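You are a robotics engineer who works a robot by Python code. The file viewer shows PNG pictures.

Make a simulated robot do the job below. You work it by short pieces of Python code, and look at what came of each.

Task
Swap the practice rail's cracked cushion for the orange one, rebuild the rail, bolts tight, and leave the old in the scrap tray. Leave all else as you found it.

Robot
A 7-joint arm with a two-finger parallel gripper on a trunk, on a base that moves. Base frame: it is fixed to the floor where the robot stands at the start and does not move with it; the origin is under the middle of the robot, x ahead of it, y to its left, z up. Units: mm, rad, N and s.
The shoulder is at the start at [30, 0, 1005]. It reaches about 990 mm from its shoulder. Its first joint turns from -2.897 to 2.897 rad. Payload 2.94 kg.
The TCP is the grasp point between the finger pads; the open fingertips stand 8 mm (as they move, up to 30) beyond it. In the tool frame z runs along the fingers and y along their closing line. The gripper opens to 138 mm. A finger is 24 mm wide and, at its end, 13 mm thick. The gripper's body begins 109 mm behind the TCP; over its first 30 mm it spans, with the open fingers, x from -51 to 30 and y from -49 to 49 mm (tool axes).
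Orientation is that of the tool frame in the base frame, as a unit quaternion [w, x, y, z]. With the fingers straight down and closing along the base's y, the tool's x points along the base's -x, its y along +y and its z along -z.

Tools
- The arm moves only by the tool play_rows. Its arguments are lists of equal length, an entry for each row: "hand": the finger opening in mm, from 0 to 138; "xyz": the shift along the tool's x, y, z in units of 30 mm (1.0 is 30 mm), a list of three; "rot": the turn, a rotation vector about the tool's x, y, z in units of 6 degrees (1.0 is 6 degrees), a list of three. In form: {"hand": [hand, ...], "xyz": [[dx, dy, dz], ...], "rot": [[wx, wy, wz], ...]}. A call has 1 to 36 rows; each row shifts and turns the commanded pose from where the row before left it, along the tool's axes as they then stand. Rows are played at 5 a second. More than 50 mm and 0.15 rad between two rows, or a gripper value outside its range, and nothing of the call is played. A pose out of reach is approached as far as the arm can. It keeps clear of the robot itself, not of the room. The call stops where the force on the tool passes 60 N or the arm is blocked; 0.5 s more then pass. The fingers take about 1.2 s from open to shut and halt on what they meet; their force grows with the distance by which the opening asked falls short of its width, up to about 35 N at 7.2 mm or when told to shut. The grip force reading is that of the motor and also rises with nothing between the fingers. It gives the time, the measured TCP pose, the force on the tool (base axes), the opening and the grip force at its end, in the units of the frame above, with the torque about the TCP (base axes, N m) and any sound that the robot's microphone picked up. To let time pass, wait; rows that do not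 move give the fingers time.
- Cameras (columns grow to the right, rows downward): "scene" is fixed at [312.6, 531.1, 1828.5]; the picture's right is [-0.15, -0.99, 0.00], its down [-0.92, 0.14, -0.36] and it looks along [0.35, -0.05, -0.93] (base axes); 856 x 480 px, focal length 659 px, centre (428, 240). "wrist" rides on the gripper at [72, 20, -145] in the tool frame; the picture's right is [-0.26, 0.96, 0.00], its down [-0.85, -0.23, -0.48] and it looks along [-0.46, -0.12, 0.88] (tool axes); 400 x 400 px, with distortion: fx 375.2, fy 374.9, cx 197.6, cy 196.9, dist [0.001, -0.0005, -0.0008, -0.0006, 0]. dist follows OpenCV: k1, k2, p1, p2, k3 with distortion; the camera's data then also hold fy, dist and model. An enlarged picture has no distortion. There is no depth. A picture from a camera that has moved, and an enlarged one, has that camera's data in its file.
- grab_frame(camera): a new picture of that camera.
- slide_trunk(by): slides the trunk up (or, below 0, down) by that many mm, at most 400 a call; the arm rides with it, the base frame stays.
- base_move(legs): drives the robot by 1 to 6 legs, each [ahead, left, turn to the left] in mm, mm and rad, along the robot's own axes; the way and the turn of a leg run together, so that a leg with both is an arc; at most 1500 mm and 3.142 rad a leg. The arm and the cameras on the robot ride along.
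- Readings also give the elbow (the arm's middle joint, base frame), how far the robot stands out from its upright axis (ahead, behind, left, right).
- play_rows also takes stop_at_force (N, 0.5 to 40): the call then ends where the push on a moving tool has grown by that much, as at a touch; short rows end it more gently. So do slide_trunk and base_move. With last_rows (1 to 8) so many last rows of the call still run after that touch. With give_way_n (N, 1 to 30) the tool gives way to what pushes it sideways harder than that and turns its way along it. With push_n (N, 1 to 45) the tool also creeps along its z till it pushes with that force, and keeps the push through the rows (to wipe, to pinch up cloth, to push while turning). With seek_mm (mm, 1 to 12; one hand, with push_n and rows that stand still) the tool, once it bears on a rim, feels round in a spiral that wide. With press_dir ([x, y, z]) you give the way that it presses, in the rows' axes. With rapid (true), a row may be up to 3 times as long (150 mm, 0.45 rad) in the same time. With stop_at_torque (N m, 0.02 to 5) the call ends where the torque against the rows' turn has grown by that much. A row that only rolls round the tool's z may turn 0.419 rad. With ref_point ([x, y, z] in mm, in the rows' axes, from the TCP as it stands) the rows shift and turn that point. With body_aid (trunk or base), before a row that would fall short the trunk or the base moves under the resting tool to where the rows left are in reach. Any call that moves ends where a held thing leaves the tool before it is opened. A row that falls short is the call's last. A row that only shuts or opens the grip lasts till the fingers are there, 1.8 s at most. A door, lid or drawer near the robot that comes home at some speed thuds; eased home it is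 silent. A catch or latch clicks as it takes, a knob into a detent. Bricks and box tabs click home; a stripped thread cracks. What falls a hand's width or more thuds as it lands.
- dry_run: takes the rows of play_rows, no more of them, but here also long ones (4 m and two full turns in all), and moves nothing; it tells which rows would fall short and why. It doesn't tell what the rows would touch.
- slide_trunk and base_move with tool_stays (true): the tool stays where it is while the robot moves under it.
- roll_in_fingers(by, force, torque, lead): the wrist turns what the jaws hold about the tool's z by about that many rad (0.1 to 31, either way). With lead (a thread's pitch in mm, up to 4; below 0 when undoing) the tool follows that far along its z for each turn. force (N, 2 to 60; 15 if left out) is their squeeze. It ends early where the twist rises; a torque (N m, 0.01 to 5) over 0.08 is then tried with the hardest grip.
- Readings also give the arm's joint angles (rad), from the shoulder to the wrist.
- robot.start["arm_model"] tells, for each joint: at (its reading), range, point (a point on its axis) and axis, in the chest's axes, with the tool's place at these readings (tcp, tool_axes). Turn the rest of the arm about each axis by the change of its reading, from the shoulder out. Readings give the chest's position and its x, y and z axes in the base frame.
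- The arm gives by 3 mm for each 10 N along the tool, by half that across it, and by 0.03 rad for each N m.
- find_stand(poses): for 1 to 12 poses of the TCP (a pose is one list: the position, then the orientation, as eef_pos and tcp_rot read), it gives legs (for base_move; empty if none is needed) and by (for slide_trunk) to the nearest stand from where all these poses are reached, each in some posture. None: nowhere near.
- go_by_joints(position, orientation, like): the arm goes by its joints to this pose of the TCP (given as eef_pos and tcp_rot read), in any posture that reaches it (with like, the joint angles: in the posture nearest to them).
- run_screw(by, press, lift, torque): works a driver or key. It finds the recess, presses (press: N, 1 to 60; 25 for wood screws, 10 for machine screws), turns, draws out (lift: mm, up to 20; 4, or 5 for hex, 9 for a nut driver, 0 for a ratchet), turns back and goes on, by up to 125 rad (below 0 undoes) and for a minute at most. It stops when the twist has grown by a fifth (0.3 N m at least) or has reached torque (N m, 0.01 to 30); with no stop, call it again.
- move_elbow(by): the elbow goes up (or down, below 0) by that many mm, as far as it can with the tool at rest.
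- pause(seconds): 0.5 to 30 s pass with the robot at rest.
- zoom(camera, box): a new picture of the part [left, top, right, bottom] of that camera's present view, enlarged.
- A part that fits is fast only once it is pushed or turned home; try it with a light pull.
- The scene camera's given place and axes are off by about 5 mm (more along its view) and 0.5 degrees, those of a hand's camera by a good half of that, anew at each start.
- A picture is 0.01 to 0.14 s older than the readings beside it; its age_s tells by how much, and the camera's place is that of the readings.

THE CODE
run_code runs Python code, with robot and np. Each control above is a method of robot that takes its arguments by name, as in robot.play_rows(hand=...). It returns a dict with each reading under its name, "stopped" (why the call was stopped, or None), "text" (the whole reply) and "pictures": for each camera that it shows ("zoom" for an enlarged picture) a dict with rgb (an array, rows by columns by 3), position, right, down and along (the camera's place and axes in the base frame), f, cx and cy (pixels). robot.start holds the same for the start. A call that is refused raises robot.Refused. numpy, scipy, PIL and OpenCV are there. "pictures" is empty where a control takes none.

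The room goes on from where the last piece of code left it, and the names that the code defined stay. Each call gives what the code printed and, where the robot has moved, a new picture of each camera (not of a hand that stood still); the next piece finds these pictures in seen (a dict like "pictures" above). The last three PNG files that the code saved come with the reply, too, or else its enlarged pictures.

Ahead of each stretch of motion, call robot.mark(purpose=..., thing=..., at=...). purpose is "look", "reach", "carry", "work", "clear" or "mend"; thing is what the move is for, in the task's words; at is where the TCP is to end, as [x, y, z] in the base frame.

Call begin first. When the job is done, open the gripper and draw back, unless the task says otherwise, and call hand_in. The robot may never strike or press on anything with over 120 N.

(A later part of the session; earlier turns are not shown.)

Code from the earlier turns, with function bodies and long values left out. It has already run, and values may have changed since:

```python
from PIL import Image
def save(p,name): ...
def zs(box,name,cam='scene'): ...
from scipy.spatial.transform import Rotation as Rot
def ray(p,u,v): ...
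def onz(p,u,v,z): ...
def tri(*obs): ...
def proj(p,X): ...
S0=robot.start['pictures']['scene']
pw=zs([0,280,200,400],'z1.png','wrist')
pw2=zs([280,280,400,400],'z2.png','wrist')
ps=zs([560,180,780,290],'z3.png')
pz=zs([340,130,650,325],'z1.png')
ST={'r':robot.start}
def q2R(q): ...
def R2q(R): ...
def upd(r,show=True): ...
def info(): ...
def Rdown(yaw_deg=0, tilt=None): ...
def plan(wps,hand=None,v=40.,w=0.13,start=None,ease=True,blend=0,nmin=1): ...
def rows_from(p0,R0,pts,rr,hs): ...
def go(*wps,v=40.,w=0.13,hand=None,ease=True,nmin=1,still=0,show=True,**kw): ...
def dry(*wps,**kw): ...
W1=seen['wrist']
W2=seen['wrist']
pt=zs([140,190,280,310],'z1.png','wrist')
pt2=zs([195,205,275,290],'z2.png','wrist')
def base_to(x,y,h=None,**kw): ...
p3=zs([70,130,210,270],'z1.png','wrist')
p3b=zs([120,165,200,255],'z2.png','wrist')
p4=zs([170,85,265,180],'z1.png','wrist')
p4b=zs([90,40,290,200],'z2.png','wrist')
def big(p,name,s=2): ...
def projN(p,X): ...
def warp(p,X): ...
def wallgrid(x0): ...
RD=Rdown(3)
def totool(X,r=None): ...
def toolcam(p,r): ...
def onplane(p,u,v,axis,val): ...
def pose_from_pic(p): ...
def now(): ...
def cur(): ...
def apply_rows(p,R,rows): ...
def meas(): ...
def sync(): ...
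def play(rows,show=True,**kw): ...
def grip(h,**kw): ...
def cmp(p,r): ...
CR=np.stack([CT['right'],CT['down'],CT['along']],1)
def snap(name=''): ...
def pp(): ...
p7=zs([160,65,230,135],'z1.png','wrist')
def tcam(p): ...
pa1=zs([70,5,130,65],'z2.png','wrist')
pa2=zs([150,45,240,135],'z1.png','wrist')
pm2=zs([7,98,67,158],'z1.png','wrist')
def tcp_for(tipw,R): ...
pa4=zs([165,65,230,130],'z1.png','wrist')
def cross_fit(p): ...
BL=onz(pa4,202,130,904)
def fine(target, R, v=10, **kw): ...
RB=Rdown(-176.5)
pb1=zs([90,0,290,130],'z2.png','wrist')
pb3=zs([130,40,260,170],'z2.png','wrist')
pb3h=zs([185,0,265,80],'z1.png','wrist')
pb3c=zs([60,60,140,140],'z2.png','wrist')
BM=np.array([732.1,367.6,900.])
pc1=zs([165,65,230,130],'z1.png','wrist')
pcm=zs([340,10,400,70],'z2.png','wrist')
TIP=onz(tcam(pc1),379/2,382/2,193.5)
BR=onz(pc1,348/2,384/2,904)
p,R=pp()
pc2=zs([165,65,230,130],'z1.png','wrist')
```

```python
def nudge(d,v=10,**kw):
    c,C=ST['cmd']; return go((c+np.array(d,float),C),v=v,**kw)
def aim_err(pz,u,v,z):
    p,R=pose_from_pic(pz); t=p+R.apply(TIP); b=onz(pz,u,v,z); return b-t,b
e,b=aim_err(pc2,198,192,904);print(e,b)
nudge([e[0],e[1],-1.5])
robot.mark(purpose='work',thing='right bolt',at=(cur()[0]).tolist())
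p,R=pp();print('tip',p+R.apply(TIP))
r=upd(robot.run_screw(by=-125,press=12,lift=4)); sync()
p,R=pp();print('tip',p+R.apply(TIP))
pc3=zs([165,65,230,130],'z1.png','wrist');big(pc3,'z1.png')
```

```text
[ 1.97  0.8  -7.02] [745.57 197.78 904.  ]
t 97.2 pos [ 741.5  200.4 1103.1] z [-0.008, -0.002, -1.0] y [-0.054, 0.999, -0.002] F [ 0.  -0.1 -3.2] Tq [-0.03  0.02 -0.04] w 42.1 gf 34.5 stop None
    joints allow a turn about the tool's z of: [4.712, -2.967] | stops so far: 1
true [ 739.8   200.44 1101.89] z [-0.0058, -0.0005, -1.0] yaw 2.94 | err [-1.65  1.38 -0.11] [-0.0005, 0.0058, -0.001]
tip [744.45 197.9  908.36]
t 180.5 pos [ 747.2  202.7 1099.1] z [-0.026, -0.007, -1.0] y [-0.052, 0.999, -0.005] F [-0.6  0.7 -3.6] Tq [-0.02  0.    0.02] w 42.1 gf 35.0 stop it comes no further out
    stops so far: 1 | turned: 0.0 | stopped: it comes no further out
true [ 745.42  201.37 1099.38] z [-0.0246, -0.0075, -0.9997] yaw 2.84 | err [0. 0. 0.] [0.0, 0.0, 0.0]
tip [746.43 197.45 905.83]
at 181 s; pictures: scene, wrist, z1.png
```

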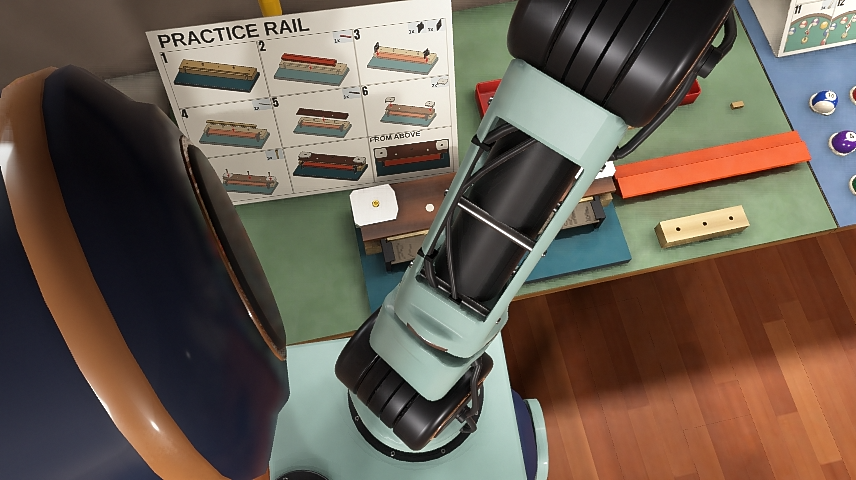

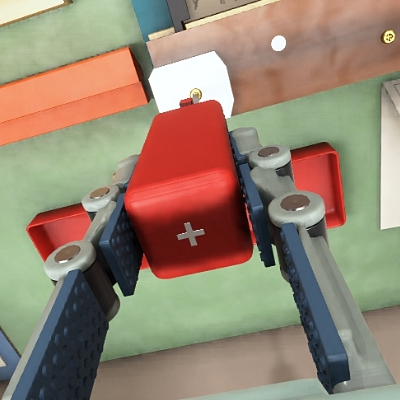

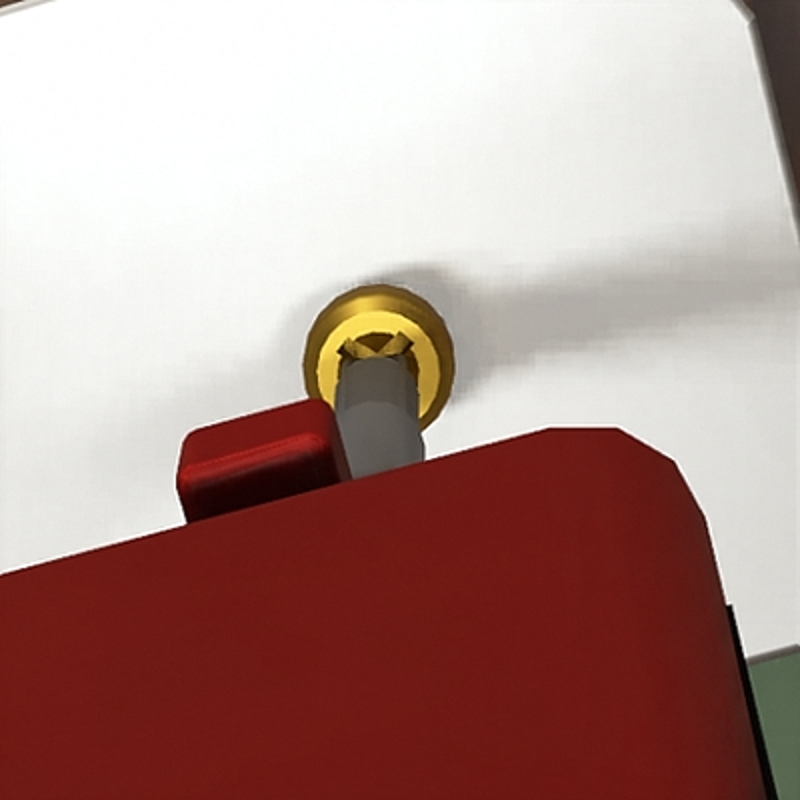

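```python
RV=cur()[1]
robot.mark(purpose='carry',thing='right bolt',at=(cur()[0]+[0,0,14]).tolist())
nudge([0,0,14],v=3)
p,R=pp();print('tip',p+R.apply(TIP))
pc4=zs([165,65,230,130],'z1.png','wrist');big(pc4,'z1.png')
zs([560,130,640,190],'z2.png');
```

```text
t 182.2 pos [ 745.4  199.3 1113.7] z [-0.026, -0.007, -1.0] y [-0.052, 0.999, -0.005] F [-0.1 -0.1 -2.7] Tq [0.   0.04 0.01] w 42.1 gf 34.4 stop None
    joints allow a turn about the tool's z of: [4.712, -3.142] | stops so far: 1
true [ 745.7   200.74 1113.76] z [-0.024, -0.0094, -0.9997] yaw 2.79 | err [ 0.28 -0.63  0.38] [-0.0019, -0.0006, -0.0007]
tip [746.82 196.45 920.21]
at 182 s; pictures: scene, wrist, z1.png, z2.png
```

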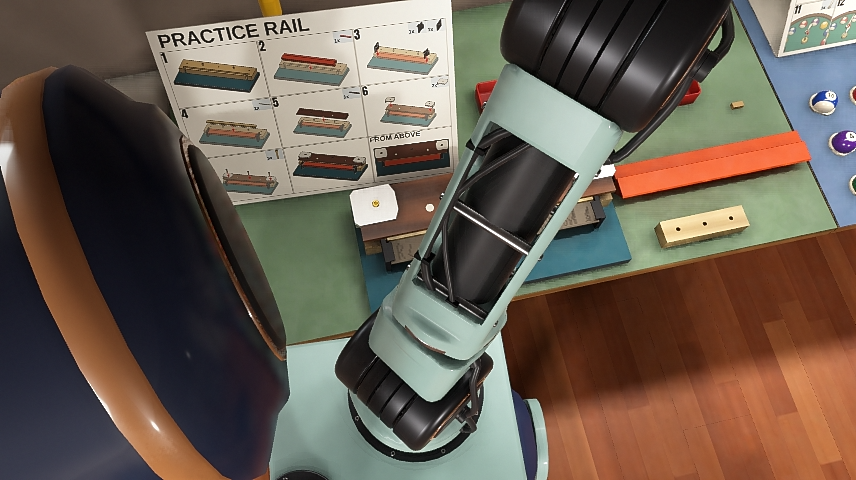

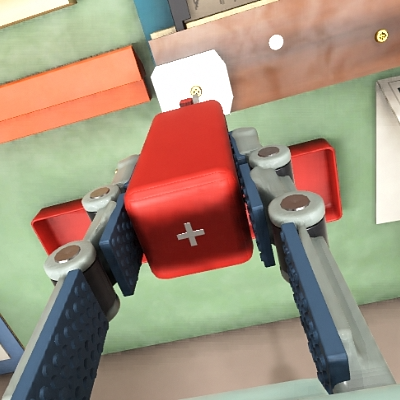

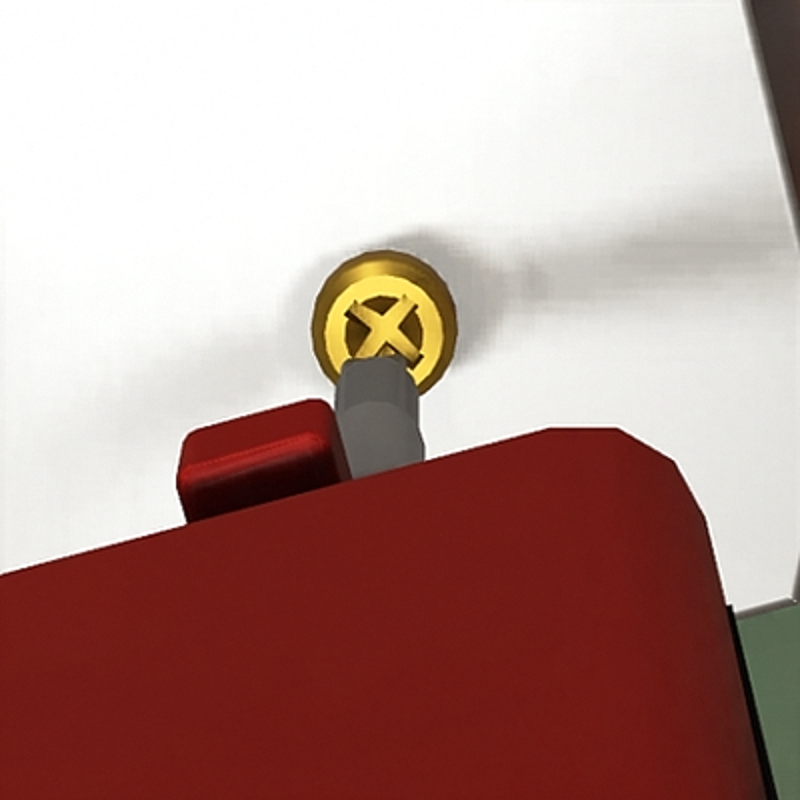

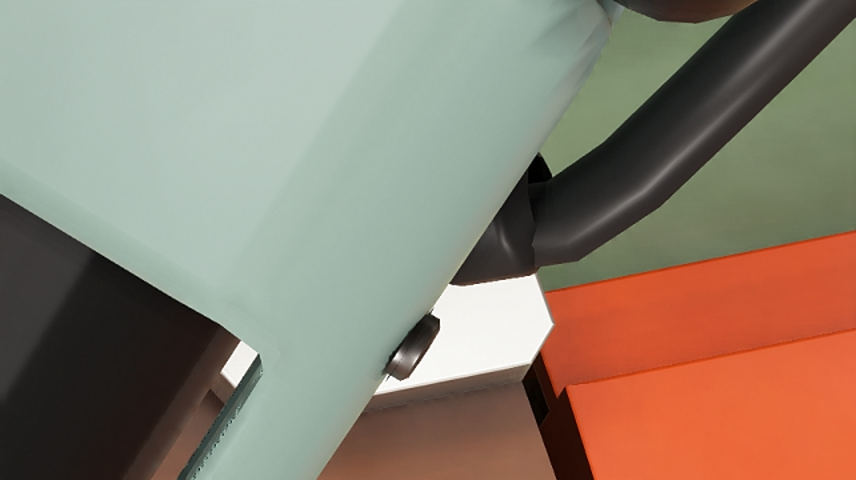

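```python
for n,q,c,b in (('c1',pc1,(698,70),(348,384)),('c2',pc2,(767,50),(396,384)),('c3',pc3,(753,20),(380,368))):
    print(n,onz(q,b[0]/2,b[1]/2,904)-onz(q,c[0]/2,c[1]/2,899))
print('c1',onz(pc1,174,192,904)-onz(pc1,749/2,651/2,899))
print('c4',onz(pc4,385/2,336/2,904)-onz(pc4,795/2,600/2,899), 'c1b',onz(pc1,174,192,904)-onz(pc1,790/2,450/2,899))
pc4b=zs([140,40,250,150],'z1.png','wrist');big(pc4b,'z1.png')
```

```text
c1 [ 16.59 -31.13   5.  ]
c2 [ 16.74 -31.29   5.  ]
c3 [ 17.36 -31.1    5.  ]
c1 [-29.14 -26.97   5.  ]
c4 [-27.81 -26.89   5.  ] c1b [-13.68 -33.04   5.  ]
at 182 s; pictures: z1.png
```

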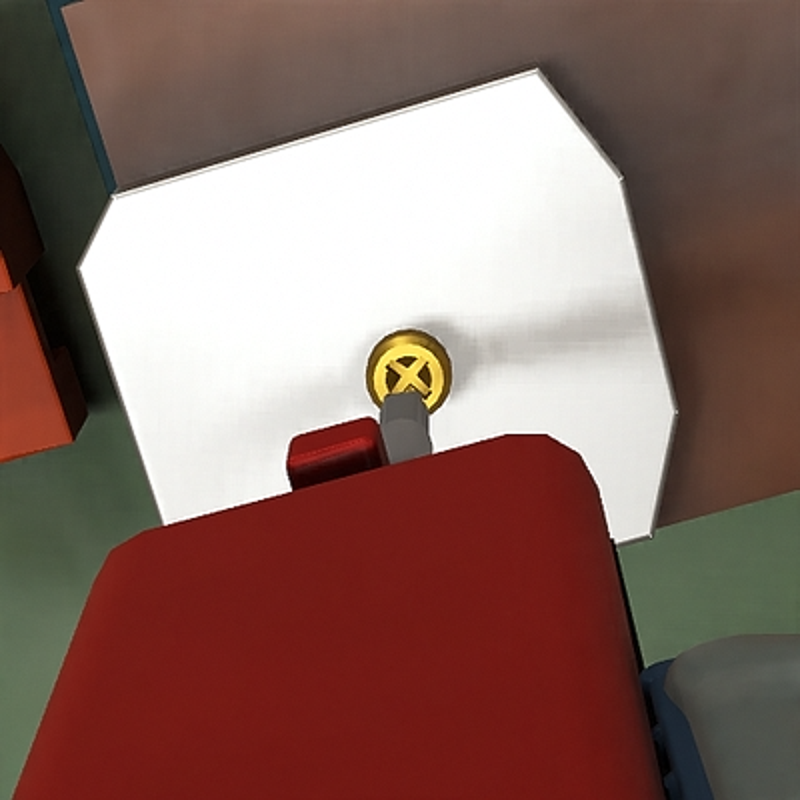

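```python
e,b=aim_err(pc4,385/2,336/2,908.5);print(e,b)
robot.mark(purpose='work',thing='right bolt',at=(cur()[0]+[0,0,10]).tolist())
nudge([e[0],e[1],e[2]+5.5])
p,R=pp();print('tip',p+R.apply(TIP))
r=upd(robot.run_screw(by=-1,press=6,lift=20)); sync()
p,R=pp();print('tip',p+R.apply(TIP))
pc5=zs([165,65,230,130],'z1.png','wrist');big(pc5,'z1.png')
```

```text
[ -0.83   0.39 -11.71] [745.99 196.85 908.5 ]
t 182.9 pos [ 744.8  202.6 1108. ] z [-0.024, -0.011, -1.0] y [-0.048, 0.999, -0.009] F [ 0.1  0.9 -3.1] Tq [ 0.01 -0.03  0.01] w 42.1 gf 34.9 stop None
    joints allow a turn about the tool's z of: [4.712, -3.142] | stops so far: 1
true [ 744.45  201.83 1107.56] z [-0.0252, -0.0082, -0.9996] yaw 2.89 | err [-0.14  0.06  0.38] [-0.0007, 0.0006, 0.0009]
tip [745.34 197.78 914.  ]
t 275.0 pos [ 748.5  202.9 1100.3] z [-0.024, -0.029, -0.999] y [-0.933, 0.36, 0.012] F [-1.3  0.3 -3.3] Tq [-0.02 -0.05 -0.02] w 42.1 gf 34.3 stop the bit has found no recess
    stops so far: 1 | turned: 0.0 | stopped: the bit has found no recess
true [ 748.85  203.55 1100.62] z [-0.0243, -0.0284, -0.9993] yaw 68.75 | err [0. 0. 0.] [0.0, 0.0, 0.0]
tip [748.75 202.31 907.02]
at 275 s; pictures: scene, wrist, z1.png
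```

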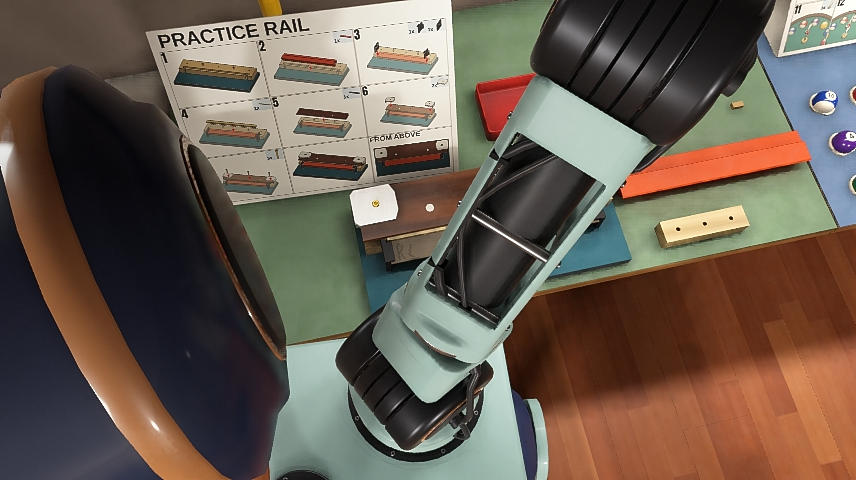

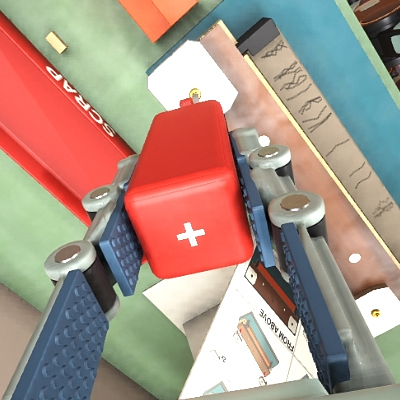

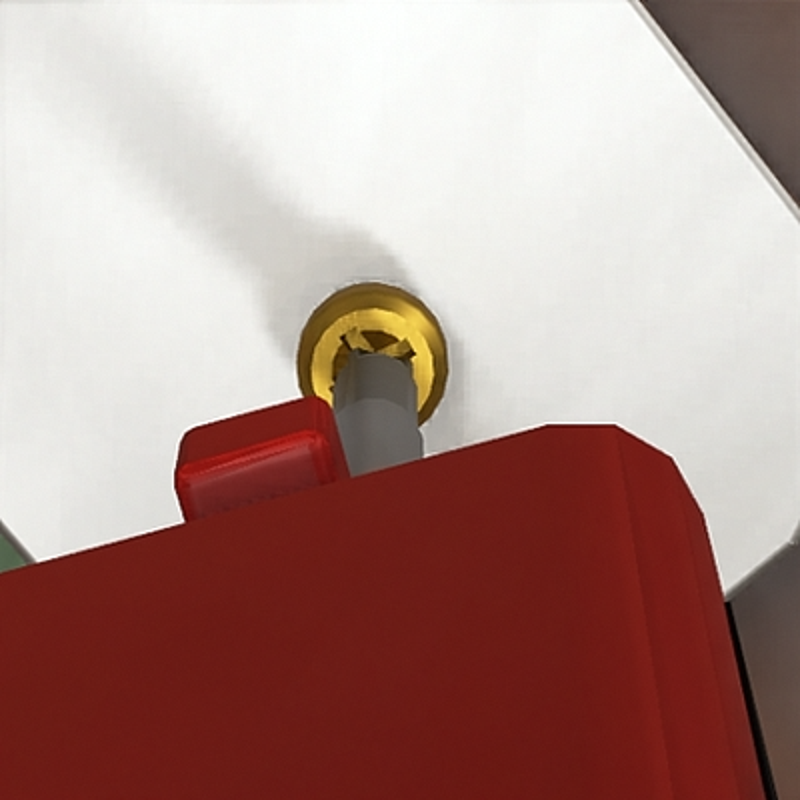

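```python
pc5b=zs([140,35,250,145],'z1.png','wrist');big(pc5b,'z1.png')
pc5c=zs([345,283,400,338],'z2.png','wrist');big(pc5c,'z2.png')
C5=snap('c5')
zs([545,125,635,195],'z3.png');
```

```text
at 275 s; pictures: z1.png, z2.png, z3.png
```

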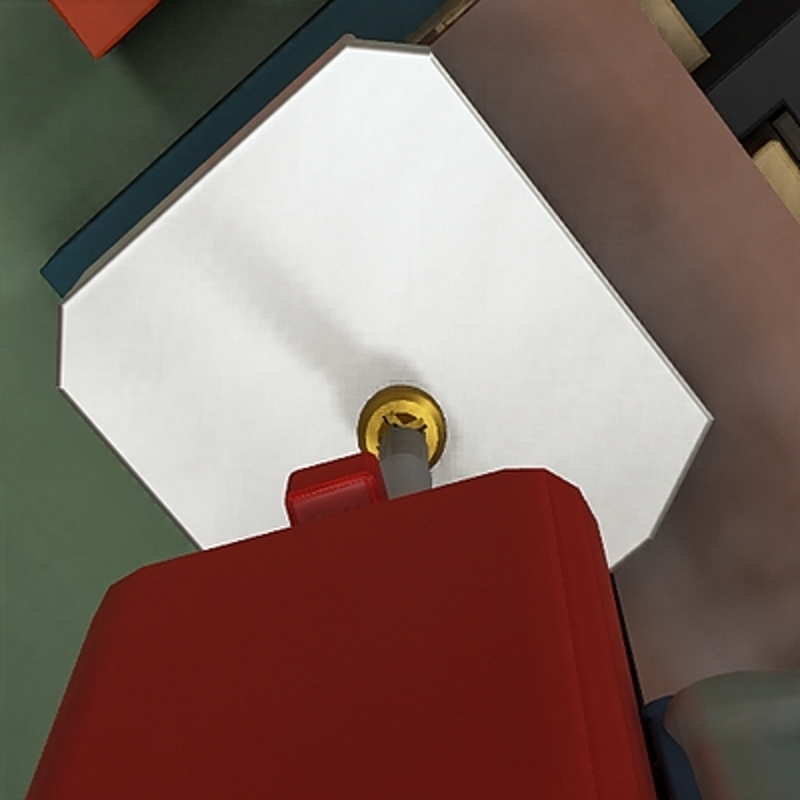

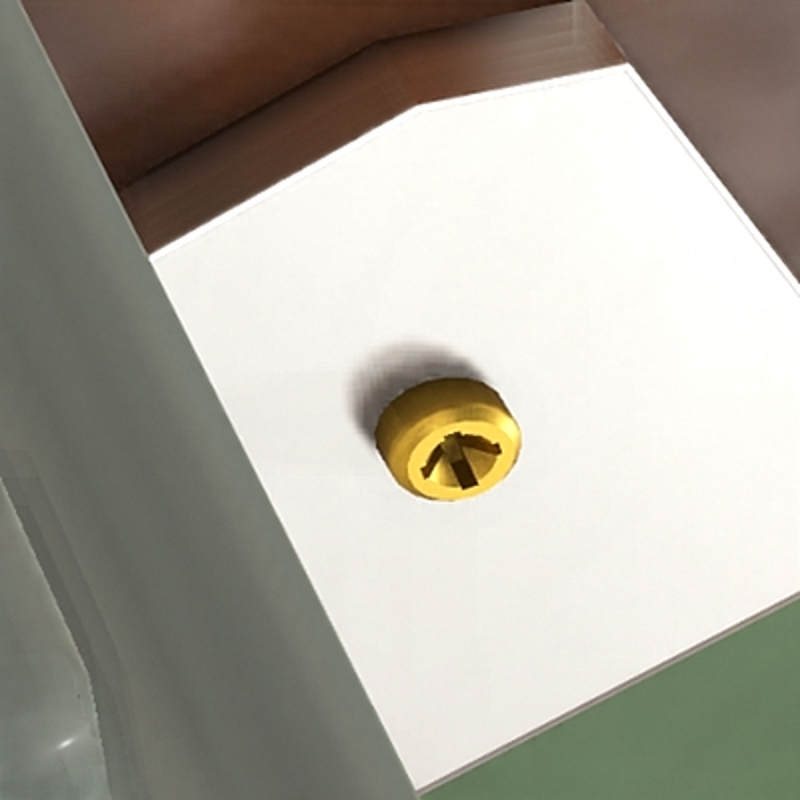

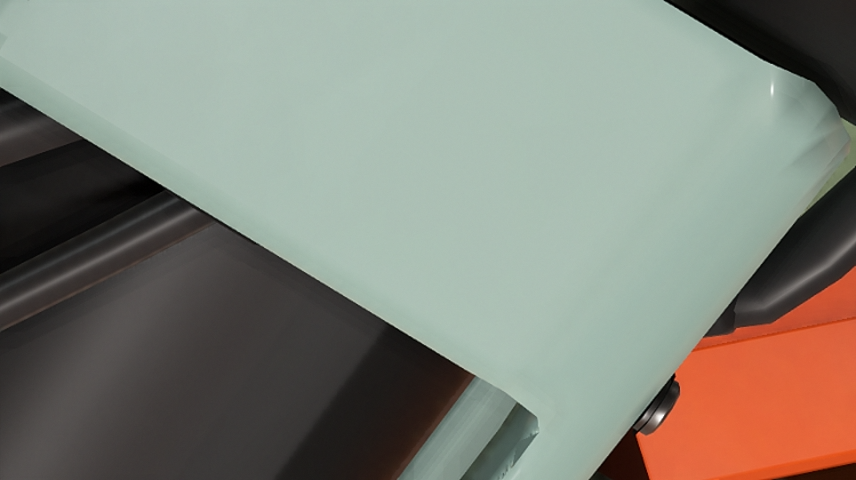

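```python
from scipy.optimize import least_squares
OBS=[]
def ob(name,p,u,v,s=1.0): OBS.append((name,p,u,v,s))
for a in [('plFRt',pw,216,322),('plFRb',pw,220,301),('h1',pw,128,380),('h2',pw,77,391.5),('plFLt',pw2,393,44),('plFLb',pw2,375,13),
 ('bL',W1,75.5,252),('shBL',W1,241,221),('bL',W2,16,44),('shBL',W2,230,32),('red',pt2,198,307),('yel',pt,98,267),('shTL',pt,398,73),
 ('red',p3b,174.5,309.5),('yel',p3,78,318),('shTL',p3,319,77),('hh',p3b,221,64),('red',p4,197.5,295.5),('yel',p4b,93,305),('hh',p7,210.5,129),
 ('bM',pa1,194,198),('bM',pm2,195.5,203),('bL',pa2,227,176),('bL',pa4,202,130),('plFRt',pb1,70,67),('plFRb',pb1,77,63),
 ('h1',pb3h,310.5,10),('blkFL',pb3h,93.5,284.5),('plFRt',pb3c,202,240),('plFRb',pb3c,237,191),
 ('bM',pcm,217,227),('bR',pc1,174,192),('rC',pc1,349,35),('rD',pc1,395,225),('rE',pc1,374.5,325.5),('bR',pc2,198,192),('rC',pc2,383.5,25),
 ('rA',pc4b,57,98.5),('rB',pc4b,268.5,34.5),('rC',pc4b,311,89),('rD',pc4b,339,206),('rE',pc4b,327,269),('rF',pc4b,39,133.5),('bR2',pc4b,205,188.5),
 ('rA',pc5b,216,26.5),('rB',pc5b,356.5,209.5),('rC',pc5b,326.5,268.5),('rF',pc5b,173.5,21.5),('bR2',pc5b,201.5,216.5),('bL',pc5c,227.5,230.5),
 ('plFRt',ps,280,333),('plFRb',ps,265,348),('h1',ps,460,217),('h2',ps,563,195),('blkFL',ps,416,269),
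 ('plFLt',pz,124,453),('bL',pz,134.5,181),('bM',pz,400,133),('bR',pz,659.5,77),('shBL',S0,208,208),('shTL',S0,146,31)]: ob(*a)
def isscene(p): return abs(p['position'][2]-1828.5)<0.01
def key(p): return tuple(np.round(p['position'],2))
def corr(p,e,s=None):
    # e: mount error (t in camera axes mm, r in camera axes rad); s: station error (base t, base r about camera)
    q=dict(p); M=np.stack([p['right'],p['down'],p['along']],1); pos=np.array(p['position'],float)+M@e[:3]
    M=M@Rot.from_rotvec(e[3:]).as_matrix()
    if s is not None:
        D=Rot.from_rotvec(s[3:]).as_matrix(); tcp=pose_from_pic(p)[0]; pos=tcp+D@(pos-tcp)+s[:3]; M=D@M
    q['position']=pos;q['right'],q['down'],q['along']=M[:,0],M[:,1],M[:,2]; return q
def bundle(show=True,extra=None):
    names=sorted({o[0] for o in OBS}); names=[n for n in names if len({key(o[1]) for o in OBS if o[0]==n})>1]
    obs=[o for o in OBS if o[0] in names]
    sts=sorted({key(o[1]) for o in obs if not isscene(o[1])})
    X0=np.array([tri(*[(o[1],o[2],o[3]) for o in obs if o[0]==n])[0] for n in names])
    x0=np.concatenate([np.zeros(12+6*len(sts)),X0.ravel()])
    sc=np.array([1,1,1,1e-3,1e-3,1e-3])
    def unpack(x):
        return x[:6]*sc,x[6:12]*sc,{k:x[12+6*i:18+6*i]*sc for i,k in enumerate(sts)},dict(zip(names,x[12+6*len(sts):].reshape(-1,3)))
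    def f(x):
        ew,es,S,X=unpack(x); res=[]; cache={}
        for n,p,u,v,s in obs:
            if id(p) not in cache: cache[id(p)]=corr(p,es) if isscene(p) else corr(p,ew,S[key(p)])
            uu,vv=projN(cache[id(p)],X[n]); res+=[(uu+0-u)/s,(vv-v)/s]
        res+=list(ew/np.array([3,3,3,.005,.005,.005]))+list(es/np.array([6,6,10,.009,.009,.009]))
        for k in sts: res+=list(S[k]/np.array([.6,.6,.6,.0012,.0012,.0012]))
        if extra: res+=extra(ew,X)
        return np.array(res)
    sol=least_squares(f,x0,loss='soft_l1',f_scale=2.0); ew,es,S,X=unpack(sol.x)
    if show:
        C=np.linalg.inv(sol.jac.T@sol.jac); sd=np.sqrt(np.diag(C))
        print('wrist',sol.x[:6],sd[:6]);print('scene',sol.x[6:12],sd[6:12])
        for i,n in enumerate(names): print(n,X[n],sd[12+6*len(sts)+3*i:][:3])
        r=sol.fun[:2*len(obs)].reshape(-1,2); print('rms',r.std(),[(obs[i][0],r[i].round(1).tolist()) for i in range(len(obs)) if np.abs(r[i]).max()>2])
        print('station rms',np.array([S[k]/sc for k in sts]).std(0))
    return ew,es,S,X
EW,ES,SS,XX=bundle()
print('cam shift in tool',CR@EW[:3],'rot',CR@EW[3:]*1000)
```

```text
wrist [ 3.11 -0.49  0.2  -0.46  1.49 -6.89] [0.95 1.52 2.56 2.22 2.25 1.47]
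scene [ 4.53  2.68 -0.89 -4.04  4.67 -6.72] [4.14 4.78 3.19 4.66 3.85 1.89]
bL [722.56 539.74 906.9 ] [0.56 0.6  3.08]
bM [734.03 369.75 898.94] [0.62 0.62 2.99]
bR [745.41 200.08 906.27] [1.01 0.7  4.25]
bR2 [744.04 200.78 916.53] [0.71 0.55 4.81]
blkFL [613.76  91.05 849.57] [0.52 0.67 3.33]
h1 [633.1   67.55 850.46] [0.56 0.77 3.39]
h2 [636.78  22.21 849.65] [0.99 1.23 3.54]
hh [1046.18  748.    891.27] [1.33 0.85 4.92]
plFLt [569.12 569.28 839.78] [1.28 0.81 3.42]
plFRb [598.08 150.53 821.93] [0.49 0.57 3.15]
plFRt [597.65 150.3  841.26] [0.49 0.58 3.11]
rA [716.89 169.2  908.76] [0.57 0.6  4.99]
rB [713.3  222.91 908.03] [0.54 0.65 4.88]
rC [727.48 230.73 907.77] [0.58 0.65 4.67]
rD [757.49 232.83 905.88] [ 2.65  0.69 10.76]
rE [774.55 227.07 899.87] [ 3.4   0.63 11.82]
rF [724.14 162.6  908.25] [0.6  0.63 5.02]
red [1045.17  747.57 1048.02] [1.34 0.72 3.58]
shBL [789.26 816.38 824.54] [1.84 1.36 5.21]
shTL [ 938.86  815.03 1089.09] [1.18 0.69 3.6 ]
yel [1054.66  661.27 1017.5 ] [1.71 1.21 4.04]
rms 0.31031344716781156 []
station rms [0.26 0.38 0.12 0.35 0.28 0.3 ]
cam shift in tool [-0.49  3.09  0.41] rot [ 2.02  0.07 -6.77]
at 275 s; pictures: none, as the robot has not moved
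```

```python
def still(n,h=None): return dict(hand=[ST['hand'] if h is None else h]*n,xyz=[[0,0,0]]*n,rot=[[0,0,0]]*n)
robot.mark(purpose='work',thing='right bolt',at=cur()[0].tolist())
play(still(15),push_n=12)
p,R=pp();print('tip',p+R.apply(TIP))
pc6=zs([165,65,230,130],'z1.png','wrist');big(pc6,'z1.png')
```

```text
t 278.5 pos [ 749.4  202.5 1098.3] z [-0.023, -0.033, -0.999] y [-0.933, 0.359, 0.01] F [ 0.1 -0.1 10. ] Tq [ 0.    0.09 -0.04] w 42.1 gf 34.4 stop None
    mean force: [-0.13, 0.19, 7.93] | joints allow a turn about the tool's z of: [5.76, -1.92] | stops so far: 1
true [ 749.39  202.25 1096.85] z [-0.0251, -0.0346, -0.9991] yaw 68.88 | err [0.08 0.   0.06] [-0.0007, 0.0001, 0.0]
tip [749.13 199.83 903.26]
at 279 s; pictures: scene, wrist, z1.png
```

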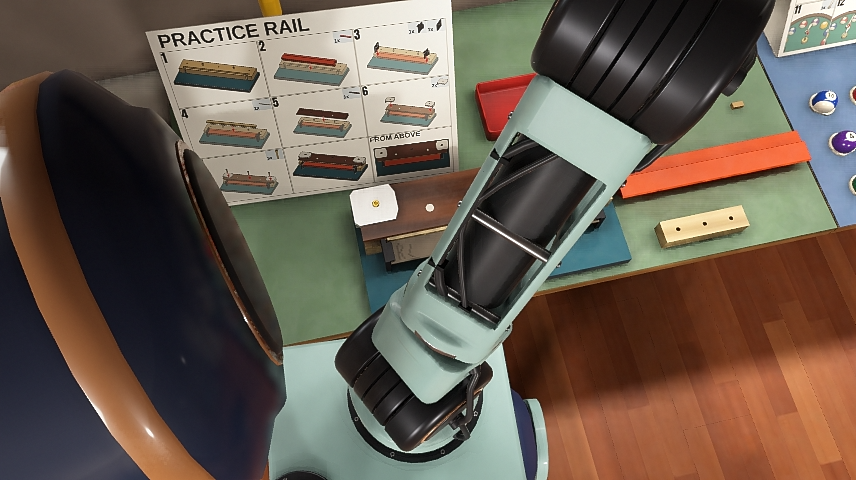

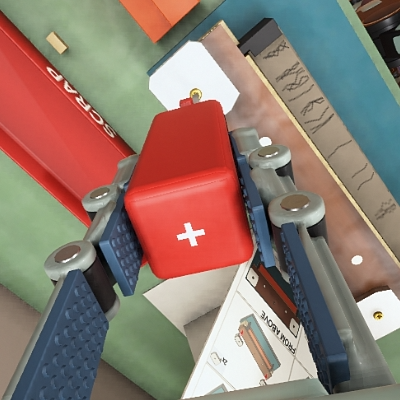

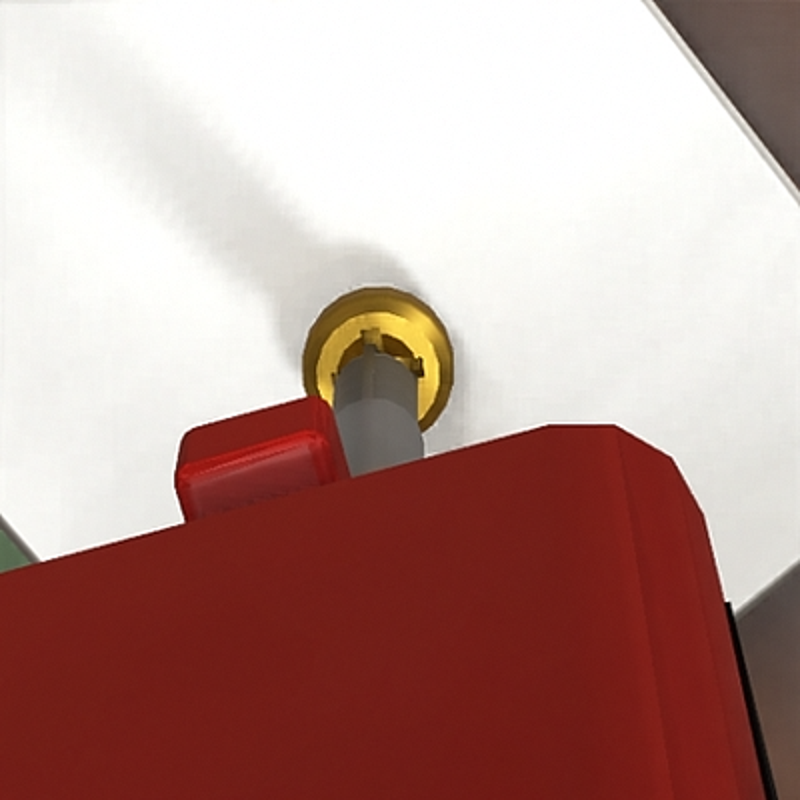

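```python
ims=[]
for i in range(3):
    play(still(8),push_n=13)
    p,R=now();print('tip',p+R.apply(TIP))
    q=robot.zoom(camera='wrist',box=[180,78,213,111])['pictures']['zoom']; ims.append(q['rgb'])
Image.fromarray(np.hstack(ims)).save('z1.png')
```

```text
t 284.1 pos [ 749.4  202.5 1098.3] z [-0.023, -0.033, -0.999] y [-0.933, 0.359, 0.01] F [-0.6  0.9  9.9] Tq [0.03 0.04 0.01] w 42.1 gf 34.5 stop None
    mean force: [-0.13, 0.23, 9.97] | joints allow a turn about the tool's z of: [5.76, -1.92] | stops so far: 1
tip [749.22 200.   903.18]
t 286.3 pos [ 749.4  202.5 1098.3] z [-0.023, -0.033, -0.999] y [-0.933, 0.359, 0.01] F [-0.5 -1.   9.9] Tq [ 0.01  0.05 -0.07] w 42.1 gf 34.6 stop None
    mean force: [-0.12, 0.18, 10.1] | joints allow a turn about the tool's z of: [5.76, -1.92] | stops so far: 1
tip [749.12 199.85 903.16]
t 288.5 pos [ 749.5  202.5 1098.3] z [-0.023, -0.033, -0.999] y [-0.933, 0.359, 0.01] F [-0.2  0.1  9.9] Tq [ 0.03  0.05 -0.04] w 42.1 gf 34.9 stop None
    mean force: [-0.06, 0.16, 9.61] | joints allow a turn about the tool's z of: [5.76, -1.92] | stops so far: 1
tip [749.14 199.93 903.18]
at 289 s; pictures: scene, wrist, z1.png
```

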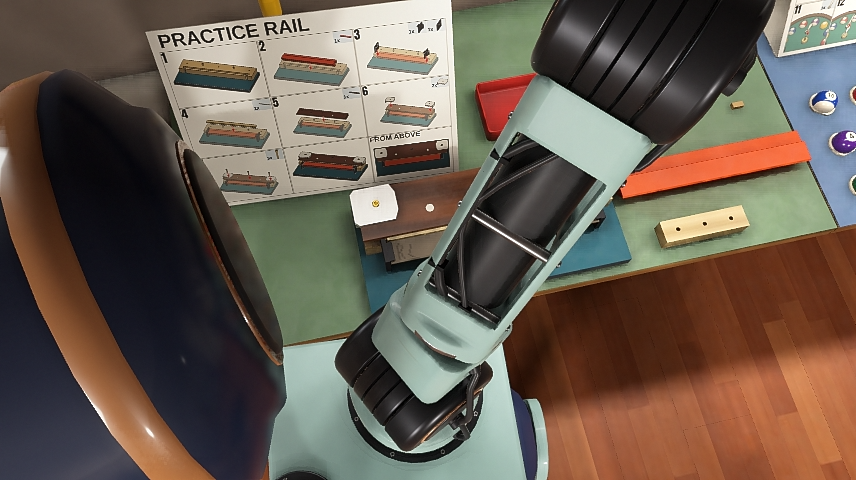

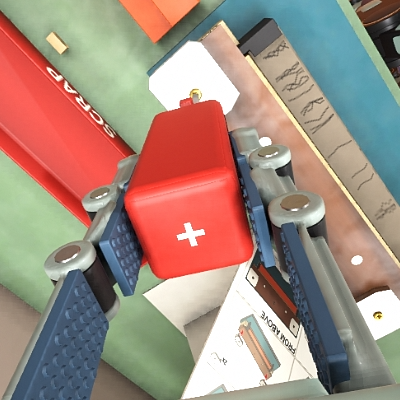

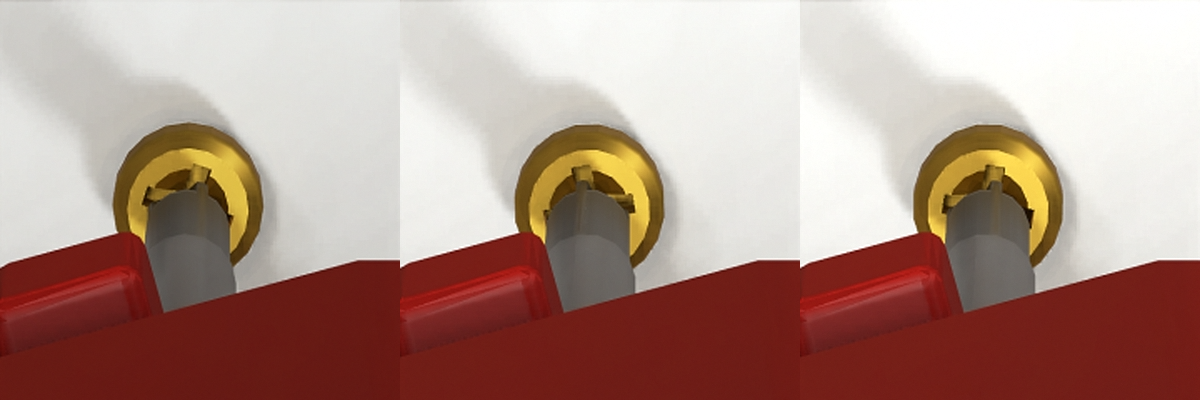

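```python
robot.mark(purpose='carry',thing='right bolt',at=(cur()[0]+[0,0,10]).tolist())
nudge([0,0,14],v=1.5)
p,R=pp();print('tip',p+R.apply(TIP))
pc7=zs([165,65,230,130],'z1.png','wrist');big(pc7,'z1.png')
```

```text
t 291.7 pos [ 748.4  204.8 1107.8] z [-0.026, -0.03, -0.999] y [-0.932, 0.362, 0.013] F [-1.4 -0.1 -3.6] Tq [0.02 0.   0.  ] w 42.1 gf 34.3 stop None
    joints allow a turn about the tool's z of: [5.76, -1.92] | stops so far: 1
true [ 748.    202.17 1107.57] z [-0.0276, -0.0287, -0.9992] yaw 68.81 | err [-1.42 -0.12 -3.2 ] [0.0057, 0.0027, -0.0015]
tip [747.26 200.89 913.98]
at 292 s; pictures: scene, wrist, z1.png
```

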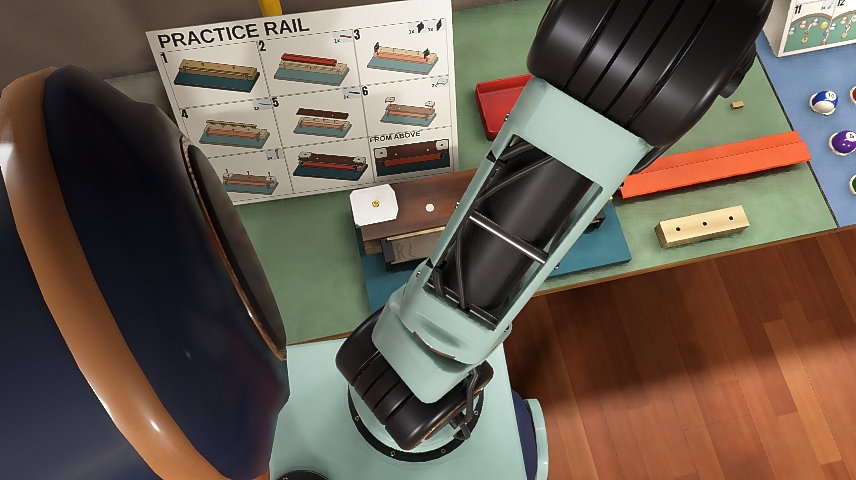

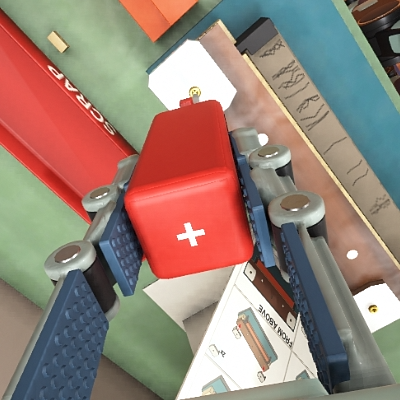

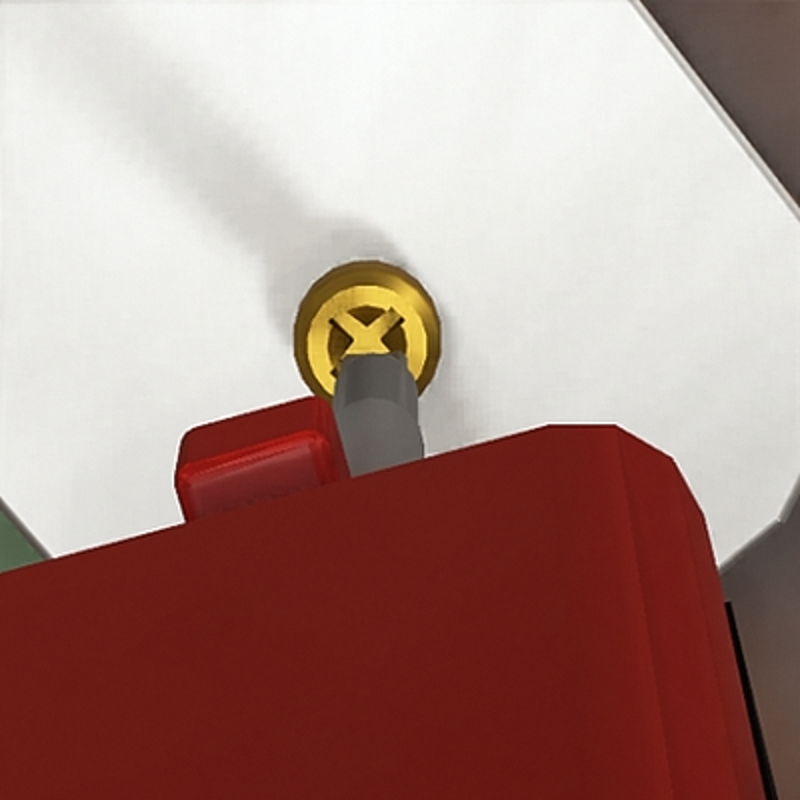

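```python
def C(p): return corr(p,ES) if isscene(p) else corr(p,EW)
def TC(p):
    a,R=pose_from_pic(p); return toolcam(C(p),dict(eef_pos=a,tcp_rot=R2q(R)))
SEAT=onz(TC(pc6),379/2,371/2,186.4); TOP=onz(TC(C5),191,234,-32); print(SEAT,TOP)
AX=(SEAT-TOP)/np.linalg.norm(SEAT-TOP); print(AX)
def Rdrv(yaw):
    R=Rdown(yaw); a=R.apply(AX); v=np.cross(a,[0,0,-1]); return Rot.from_rotvec(v)*R
print(Rdrv(3).apply([0,0,1]))
def over(b,h,R): return np.array(b)+[0,0,h]-R.apply(SEAT)
sync()
Rm=Rdrv(36)
robot.mark(purpose='reach',thing='middle bolt',at=over(XX['bM'],14,Rm).tolist())
c,_=cur()
go((c+[0,8,20],cur()[1]),(over(XX['bM'],34,Rm)+[0,-15,0],Rm),(over(XX['bM'],14,Rm),Rm),v=30,still=1)
p,R=pp();print('seat',p+R.apply(SEAT))
pd1=zs([165,65,230,130],'z1.png','wrist');big(pd1,'z1.png')
```

```text
[ -3.78   0.88 186.4 ] [ -1.82   1.21 -32.  ]
[-0.01 -0.    1.  ]
[-0.01  0.   -1.  ]
t 293.7 pos [ 732.2  369.3 1097.9] z [-0.008, -0.007, -1.0] y [-0.591, 0.807, -0.001] F [ 0.   0.  -3.5] Tq [-0.03 -0.01  0.01] w 42.1 gf 34.4 stop None
    joints allow a turn about the tool's z of: [4.014, -2.094] | stops so far: 1
true [ 733.73  369.25 1099.23] z [-0.0101, -0.0066, -0.9999] yaw 36.17 | err [ 0.72  1.68 -0.13] [-0.0025, 0.002, 0.003]
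seat [734.38 370.97 912.8 ]
at 294 s; pictures: scene, wrist, z1.png
```

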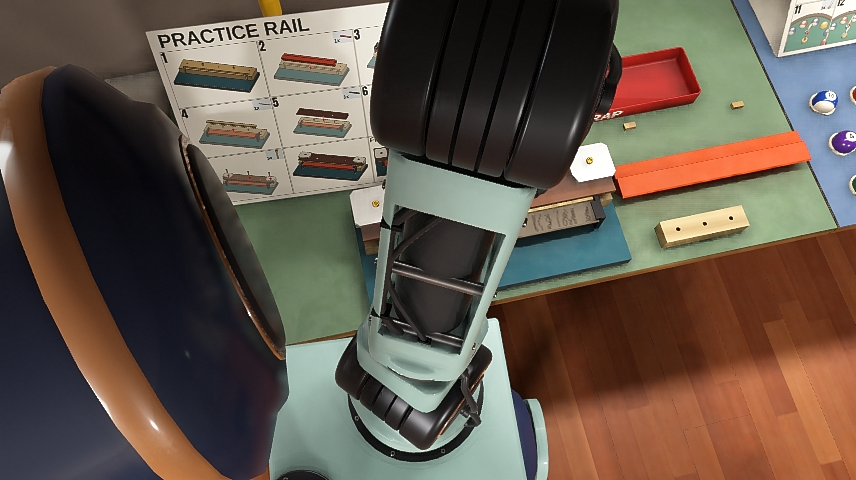

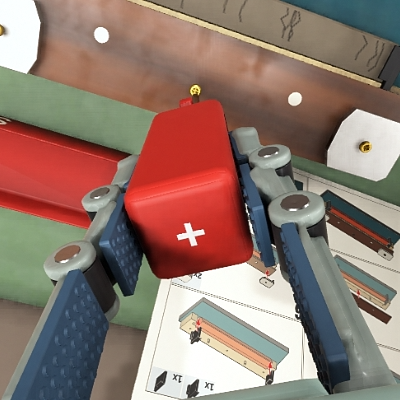

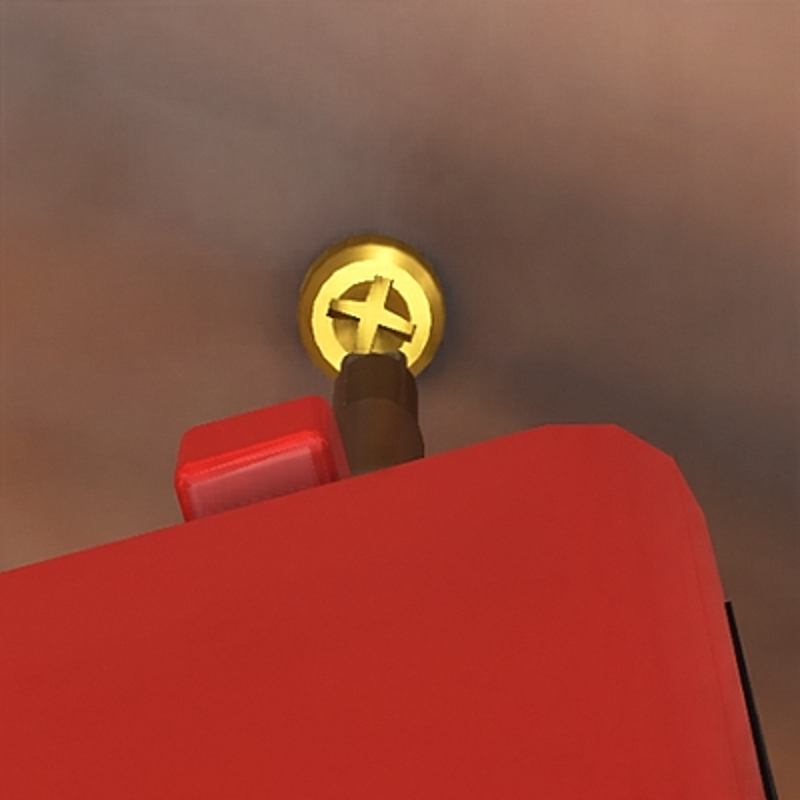

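```python
def seat_err(pz,u,v,z):
    p,R=pose_from_pic(pz); t=p+R.apply(SEAT); b=onz(C(pz),u,v,z); return b-t,b
ob('bM',pd1,186,159.5)
pd1L=zs([335,118,395,178],'z2.png','wrist')
e,b=seat_err(pd1,186,159.5,898.9);print(e,b)
robot.mark(purpose='work',thing='middle bolt',at=(cur()[0]+e).tolist())
c,Rc=cur()
go((c+[e[0],e[1],-5],Rc),(c+[e[0],e[1],e[2]-3],Rc),v=3,stop_at_force=4)
p,R=pp();print('seat',p+R.apply(SEAT))
pd2=zs([165,65,230,130],'z1.png','wrist');big(pd2,'z1.png')
```

```text
[ -0.4   -0.85 -13.9 ] [733.97 370.12 898.9 ]
t 295.7 pos [ 732.4  366.1 1086.3] z [-0.008, 0.004, -1.0] y [-0.591, 0.806, 0.008] F [ 1.2  0.9 -1.3] Tq [ 0.17 -0.06  0.  ] w 42.1 gf 34.4 stop stopped in row 7: the force on the tool changed by as much as was asked; the commanded pose now lies on the row's line, as far along as the tool got
    joints allow a turn about the tool's z of: [4.014, -2.094] | stops so far: 1 | stopped in row 7: the force on the tool changed by as much as was asked; the commanded pose now lies on the row's line, as far along as the tool got
true [ 733.06  364.86 1085.79] z [-0.0074, 0.004, -1.0] yaw 36.31 | err [0. 0. 0.] [0.0, 0.0, 0.0]
seat [734.21 368.55 899.39]
at 296 s; pictures: scene, wrist, z2.png, z1.png
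```

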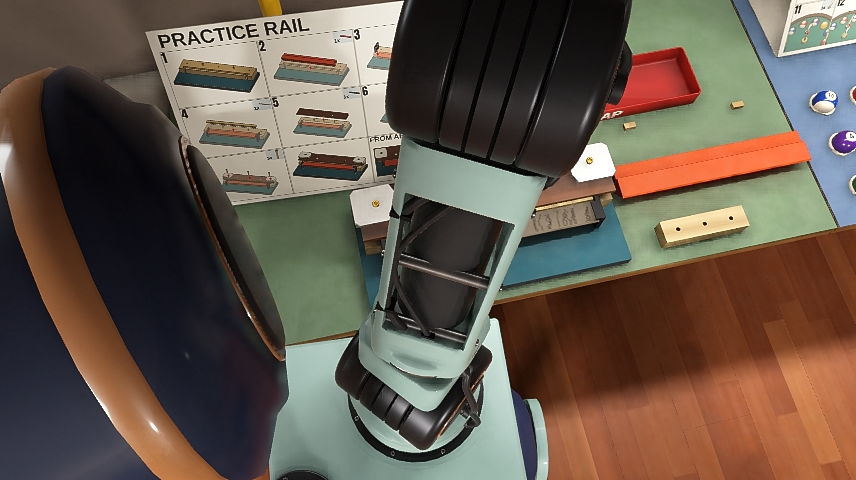

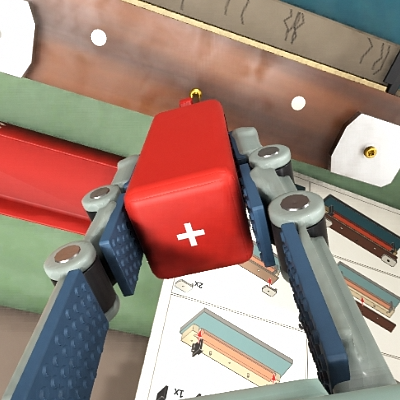

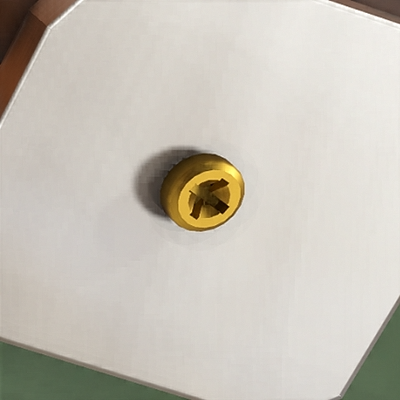

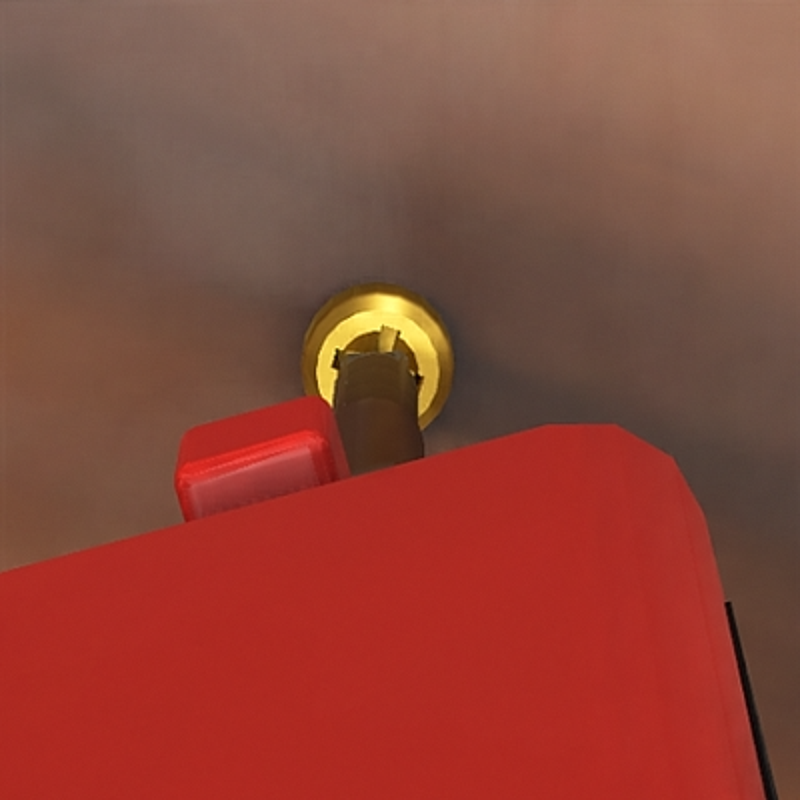

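```python
ob('bL',pd1L,209,200)
def drive(n=12,f=13):
    play(still(n),push_n=f)
    p,R=now();s=p+R.apply(SEAT);print('seat',s)
    return robot.zoom(camera='wrist',box=[180,78,213,111])['pictures']['zoom'],s
ims=[]
q,s1=drive(14); ims.append(q['rgb'])
q,s2=drive(6); ims.append(q['rgb'])
Image.fromarray(np.hstack(ims)).save('z1.png')
```

```text
t 298.6 pos [ 732.5  367.  1089.8] z [-0.003, -0.003, -1.0] y [-0.588, 0.809, -0.001] F [-0.7  1.2 11.9] Tq [ 0.22  0.19 -0.05] w 42.1 gf 34.3 stop None
    mean force: [-0.59, 1.19, 10.16] | joints allow a turn about the tool's z of: [4.014, -2.094] | stops so far: 1
seat [734.52 368.55 902.75]
t 300.5 pos [ 733.9  367.9 1090.3] z [-0.003, -0.003, -1.0] y [-0.588, 0.809, -0.001] F [-0.1  0.6  9.6] Tq [0.2  0.16 0.  ] w 42.1 gf 34.2 stop None
    mean force: [-0.9, 1.05, 10.02] | joints allow a turn about the tool's z of: [4.014, -2.094] | stops so far: 1
seat [733.62 370.89 903.77]
at 301 s; pictures: scene, wrist, z1.png
```

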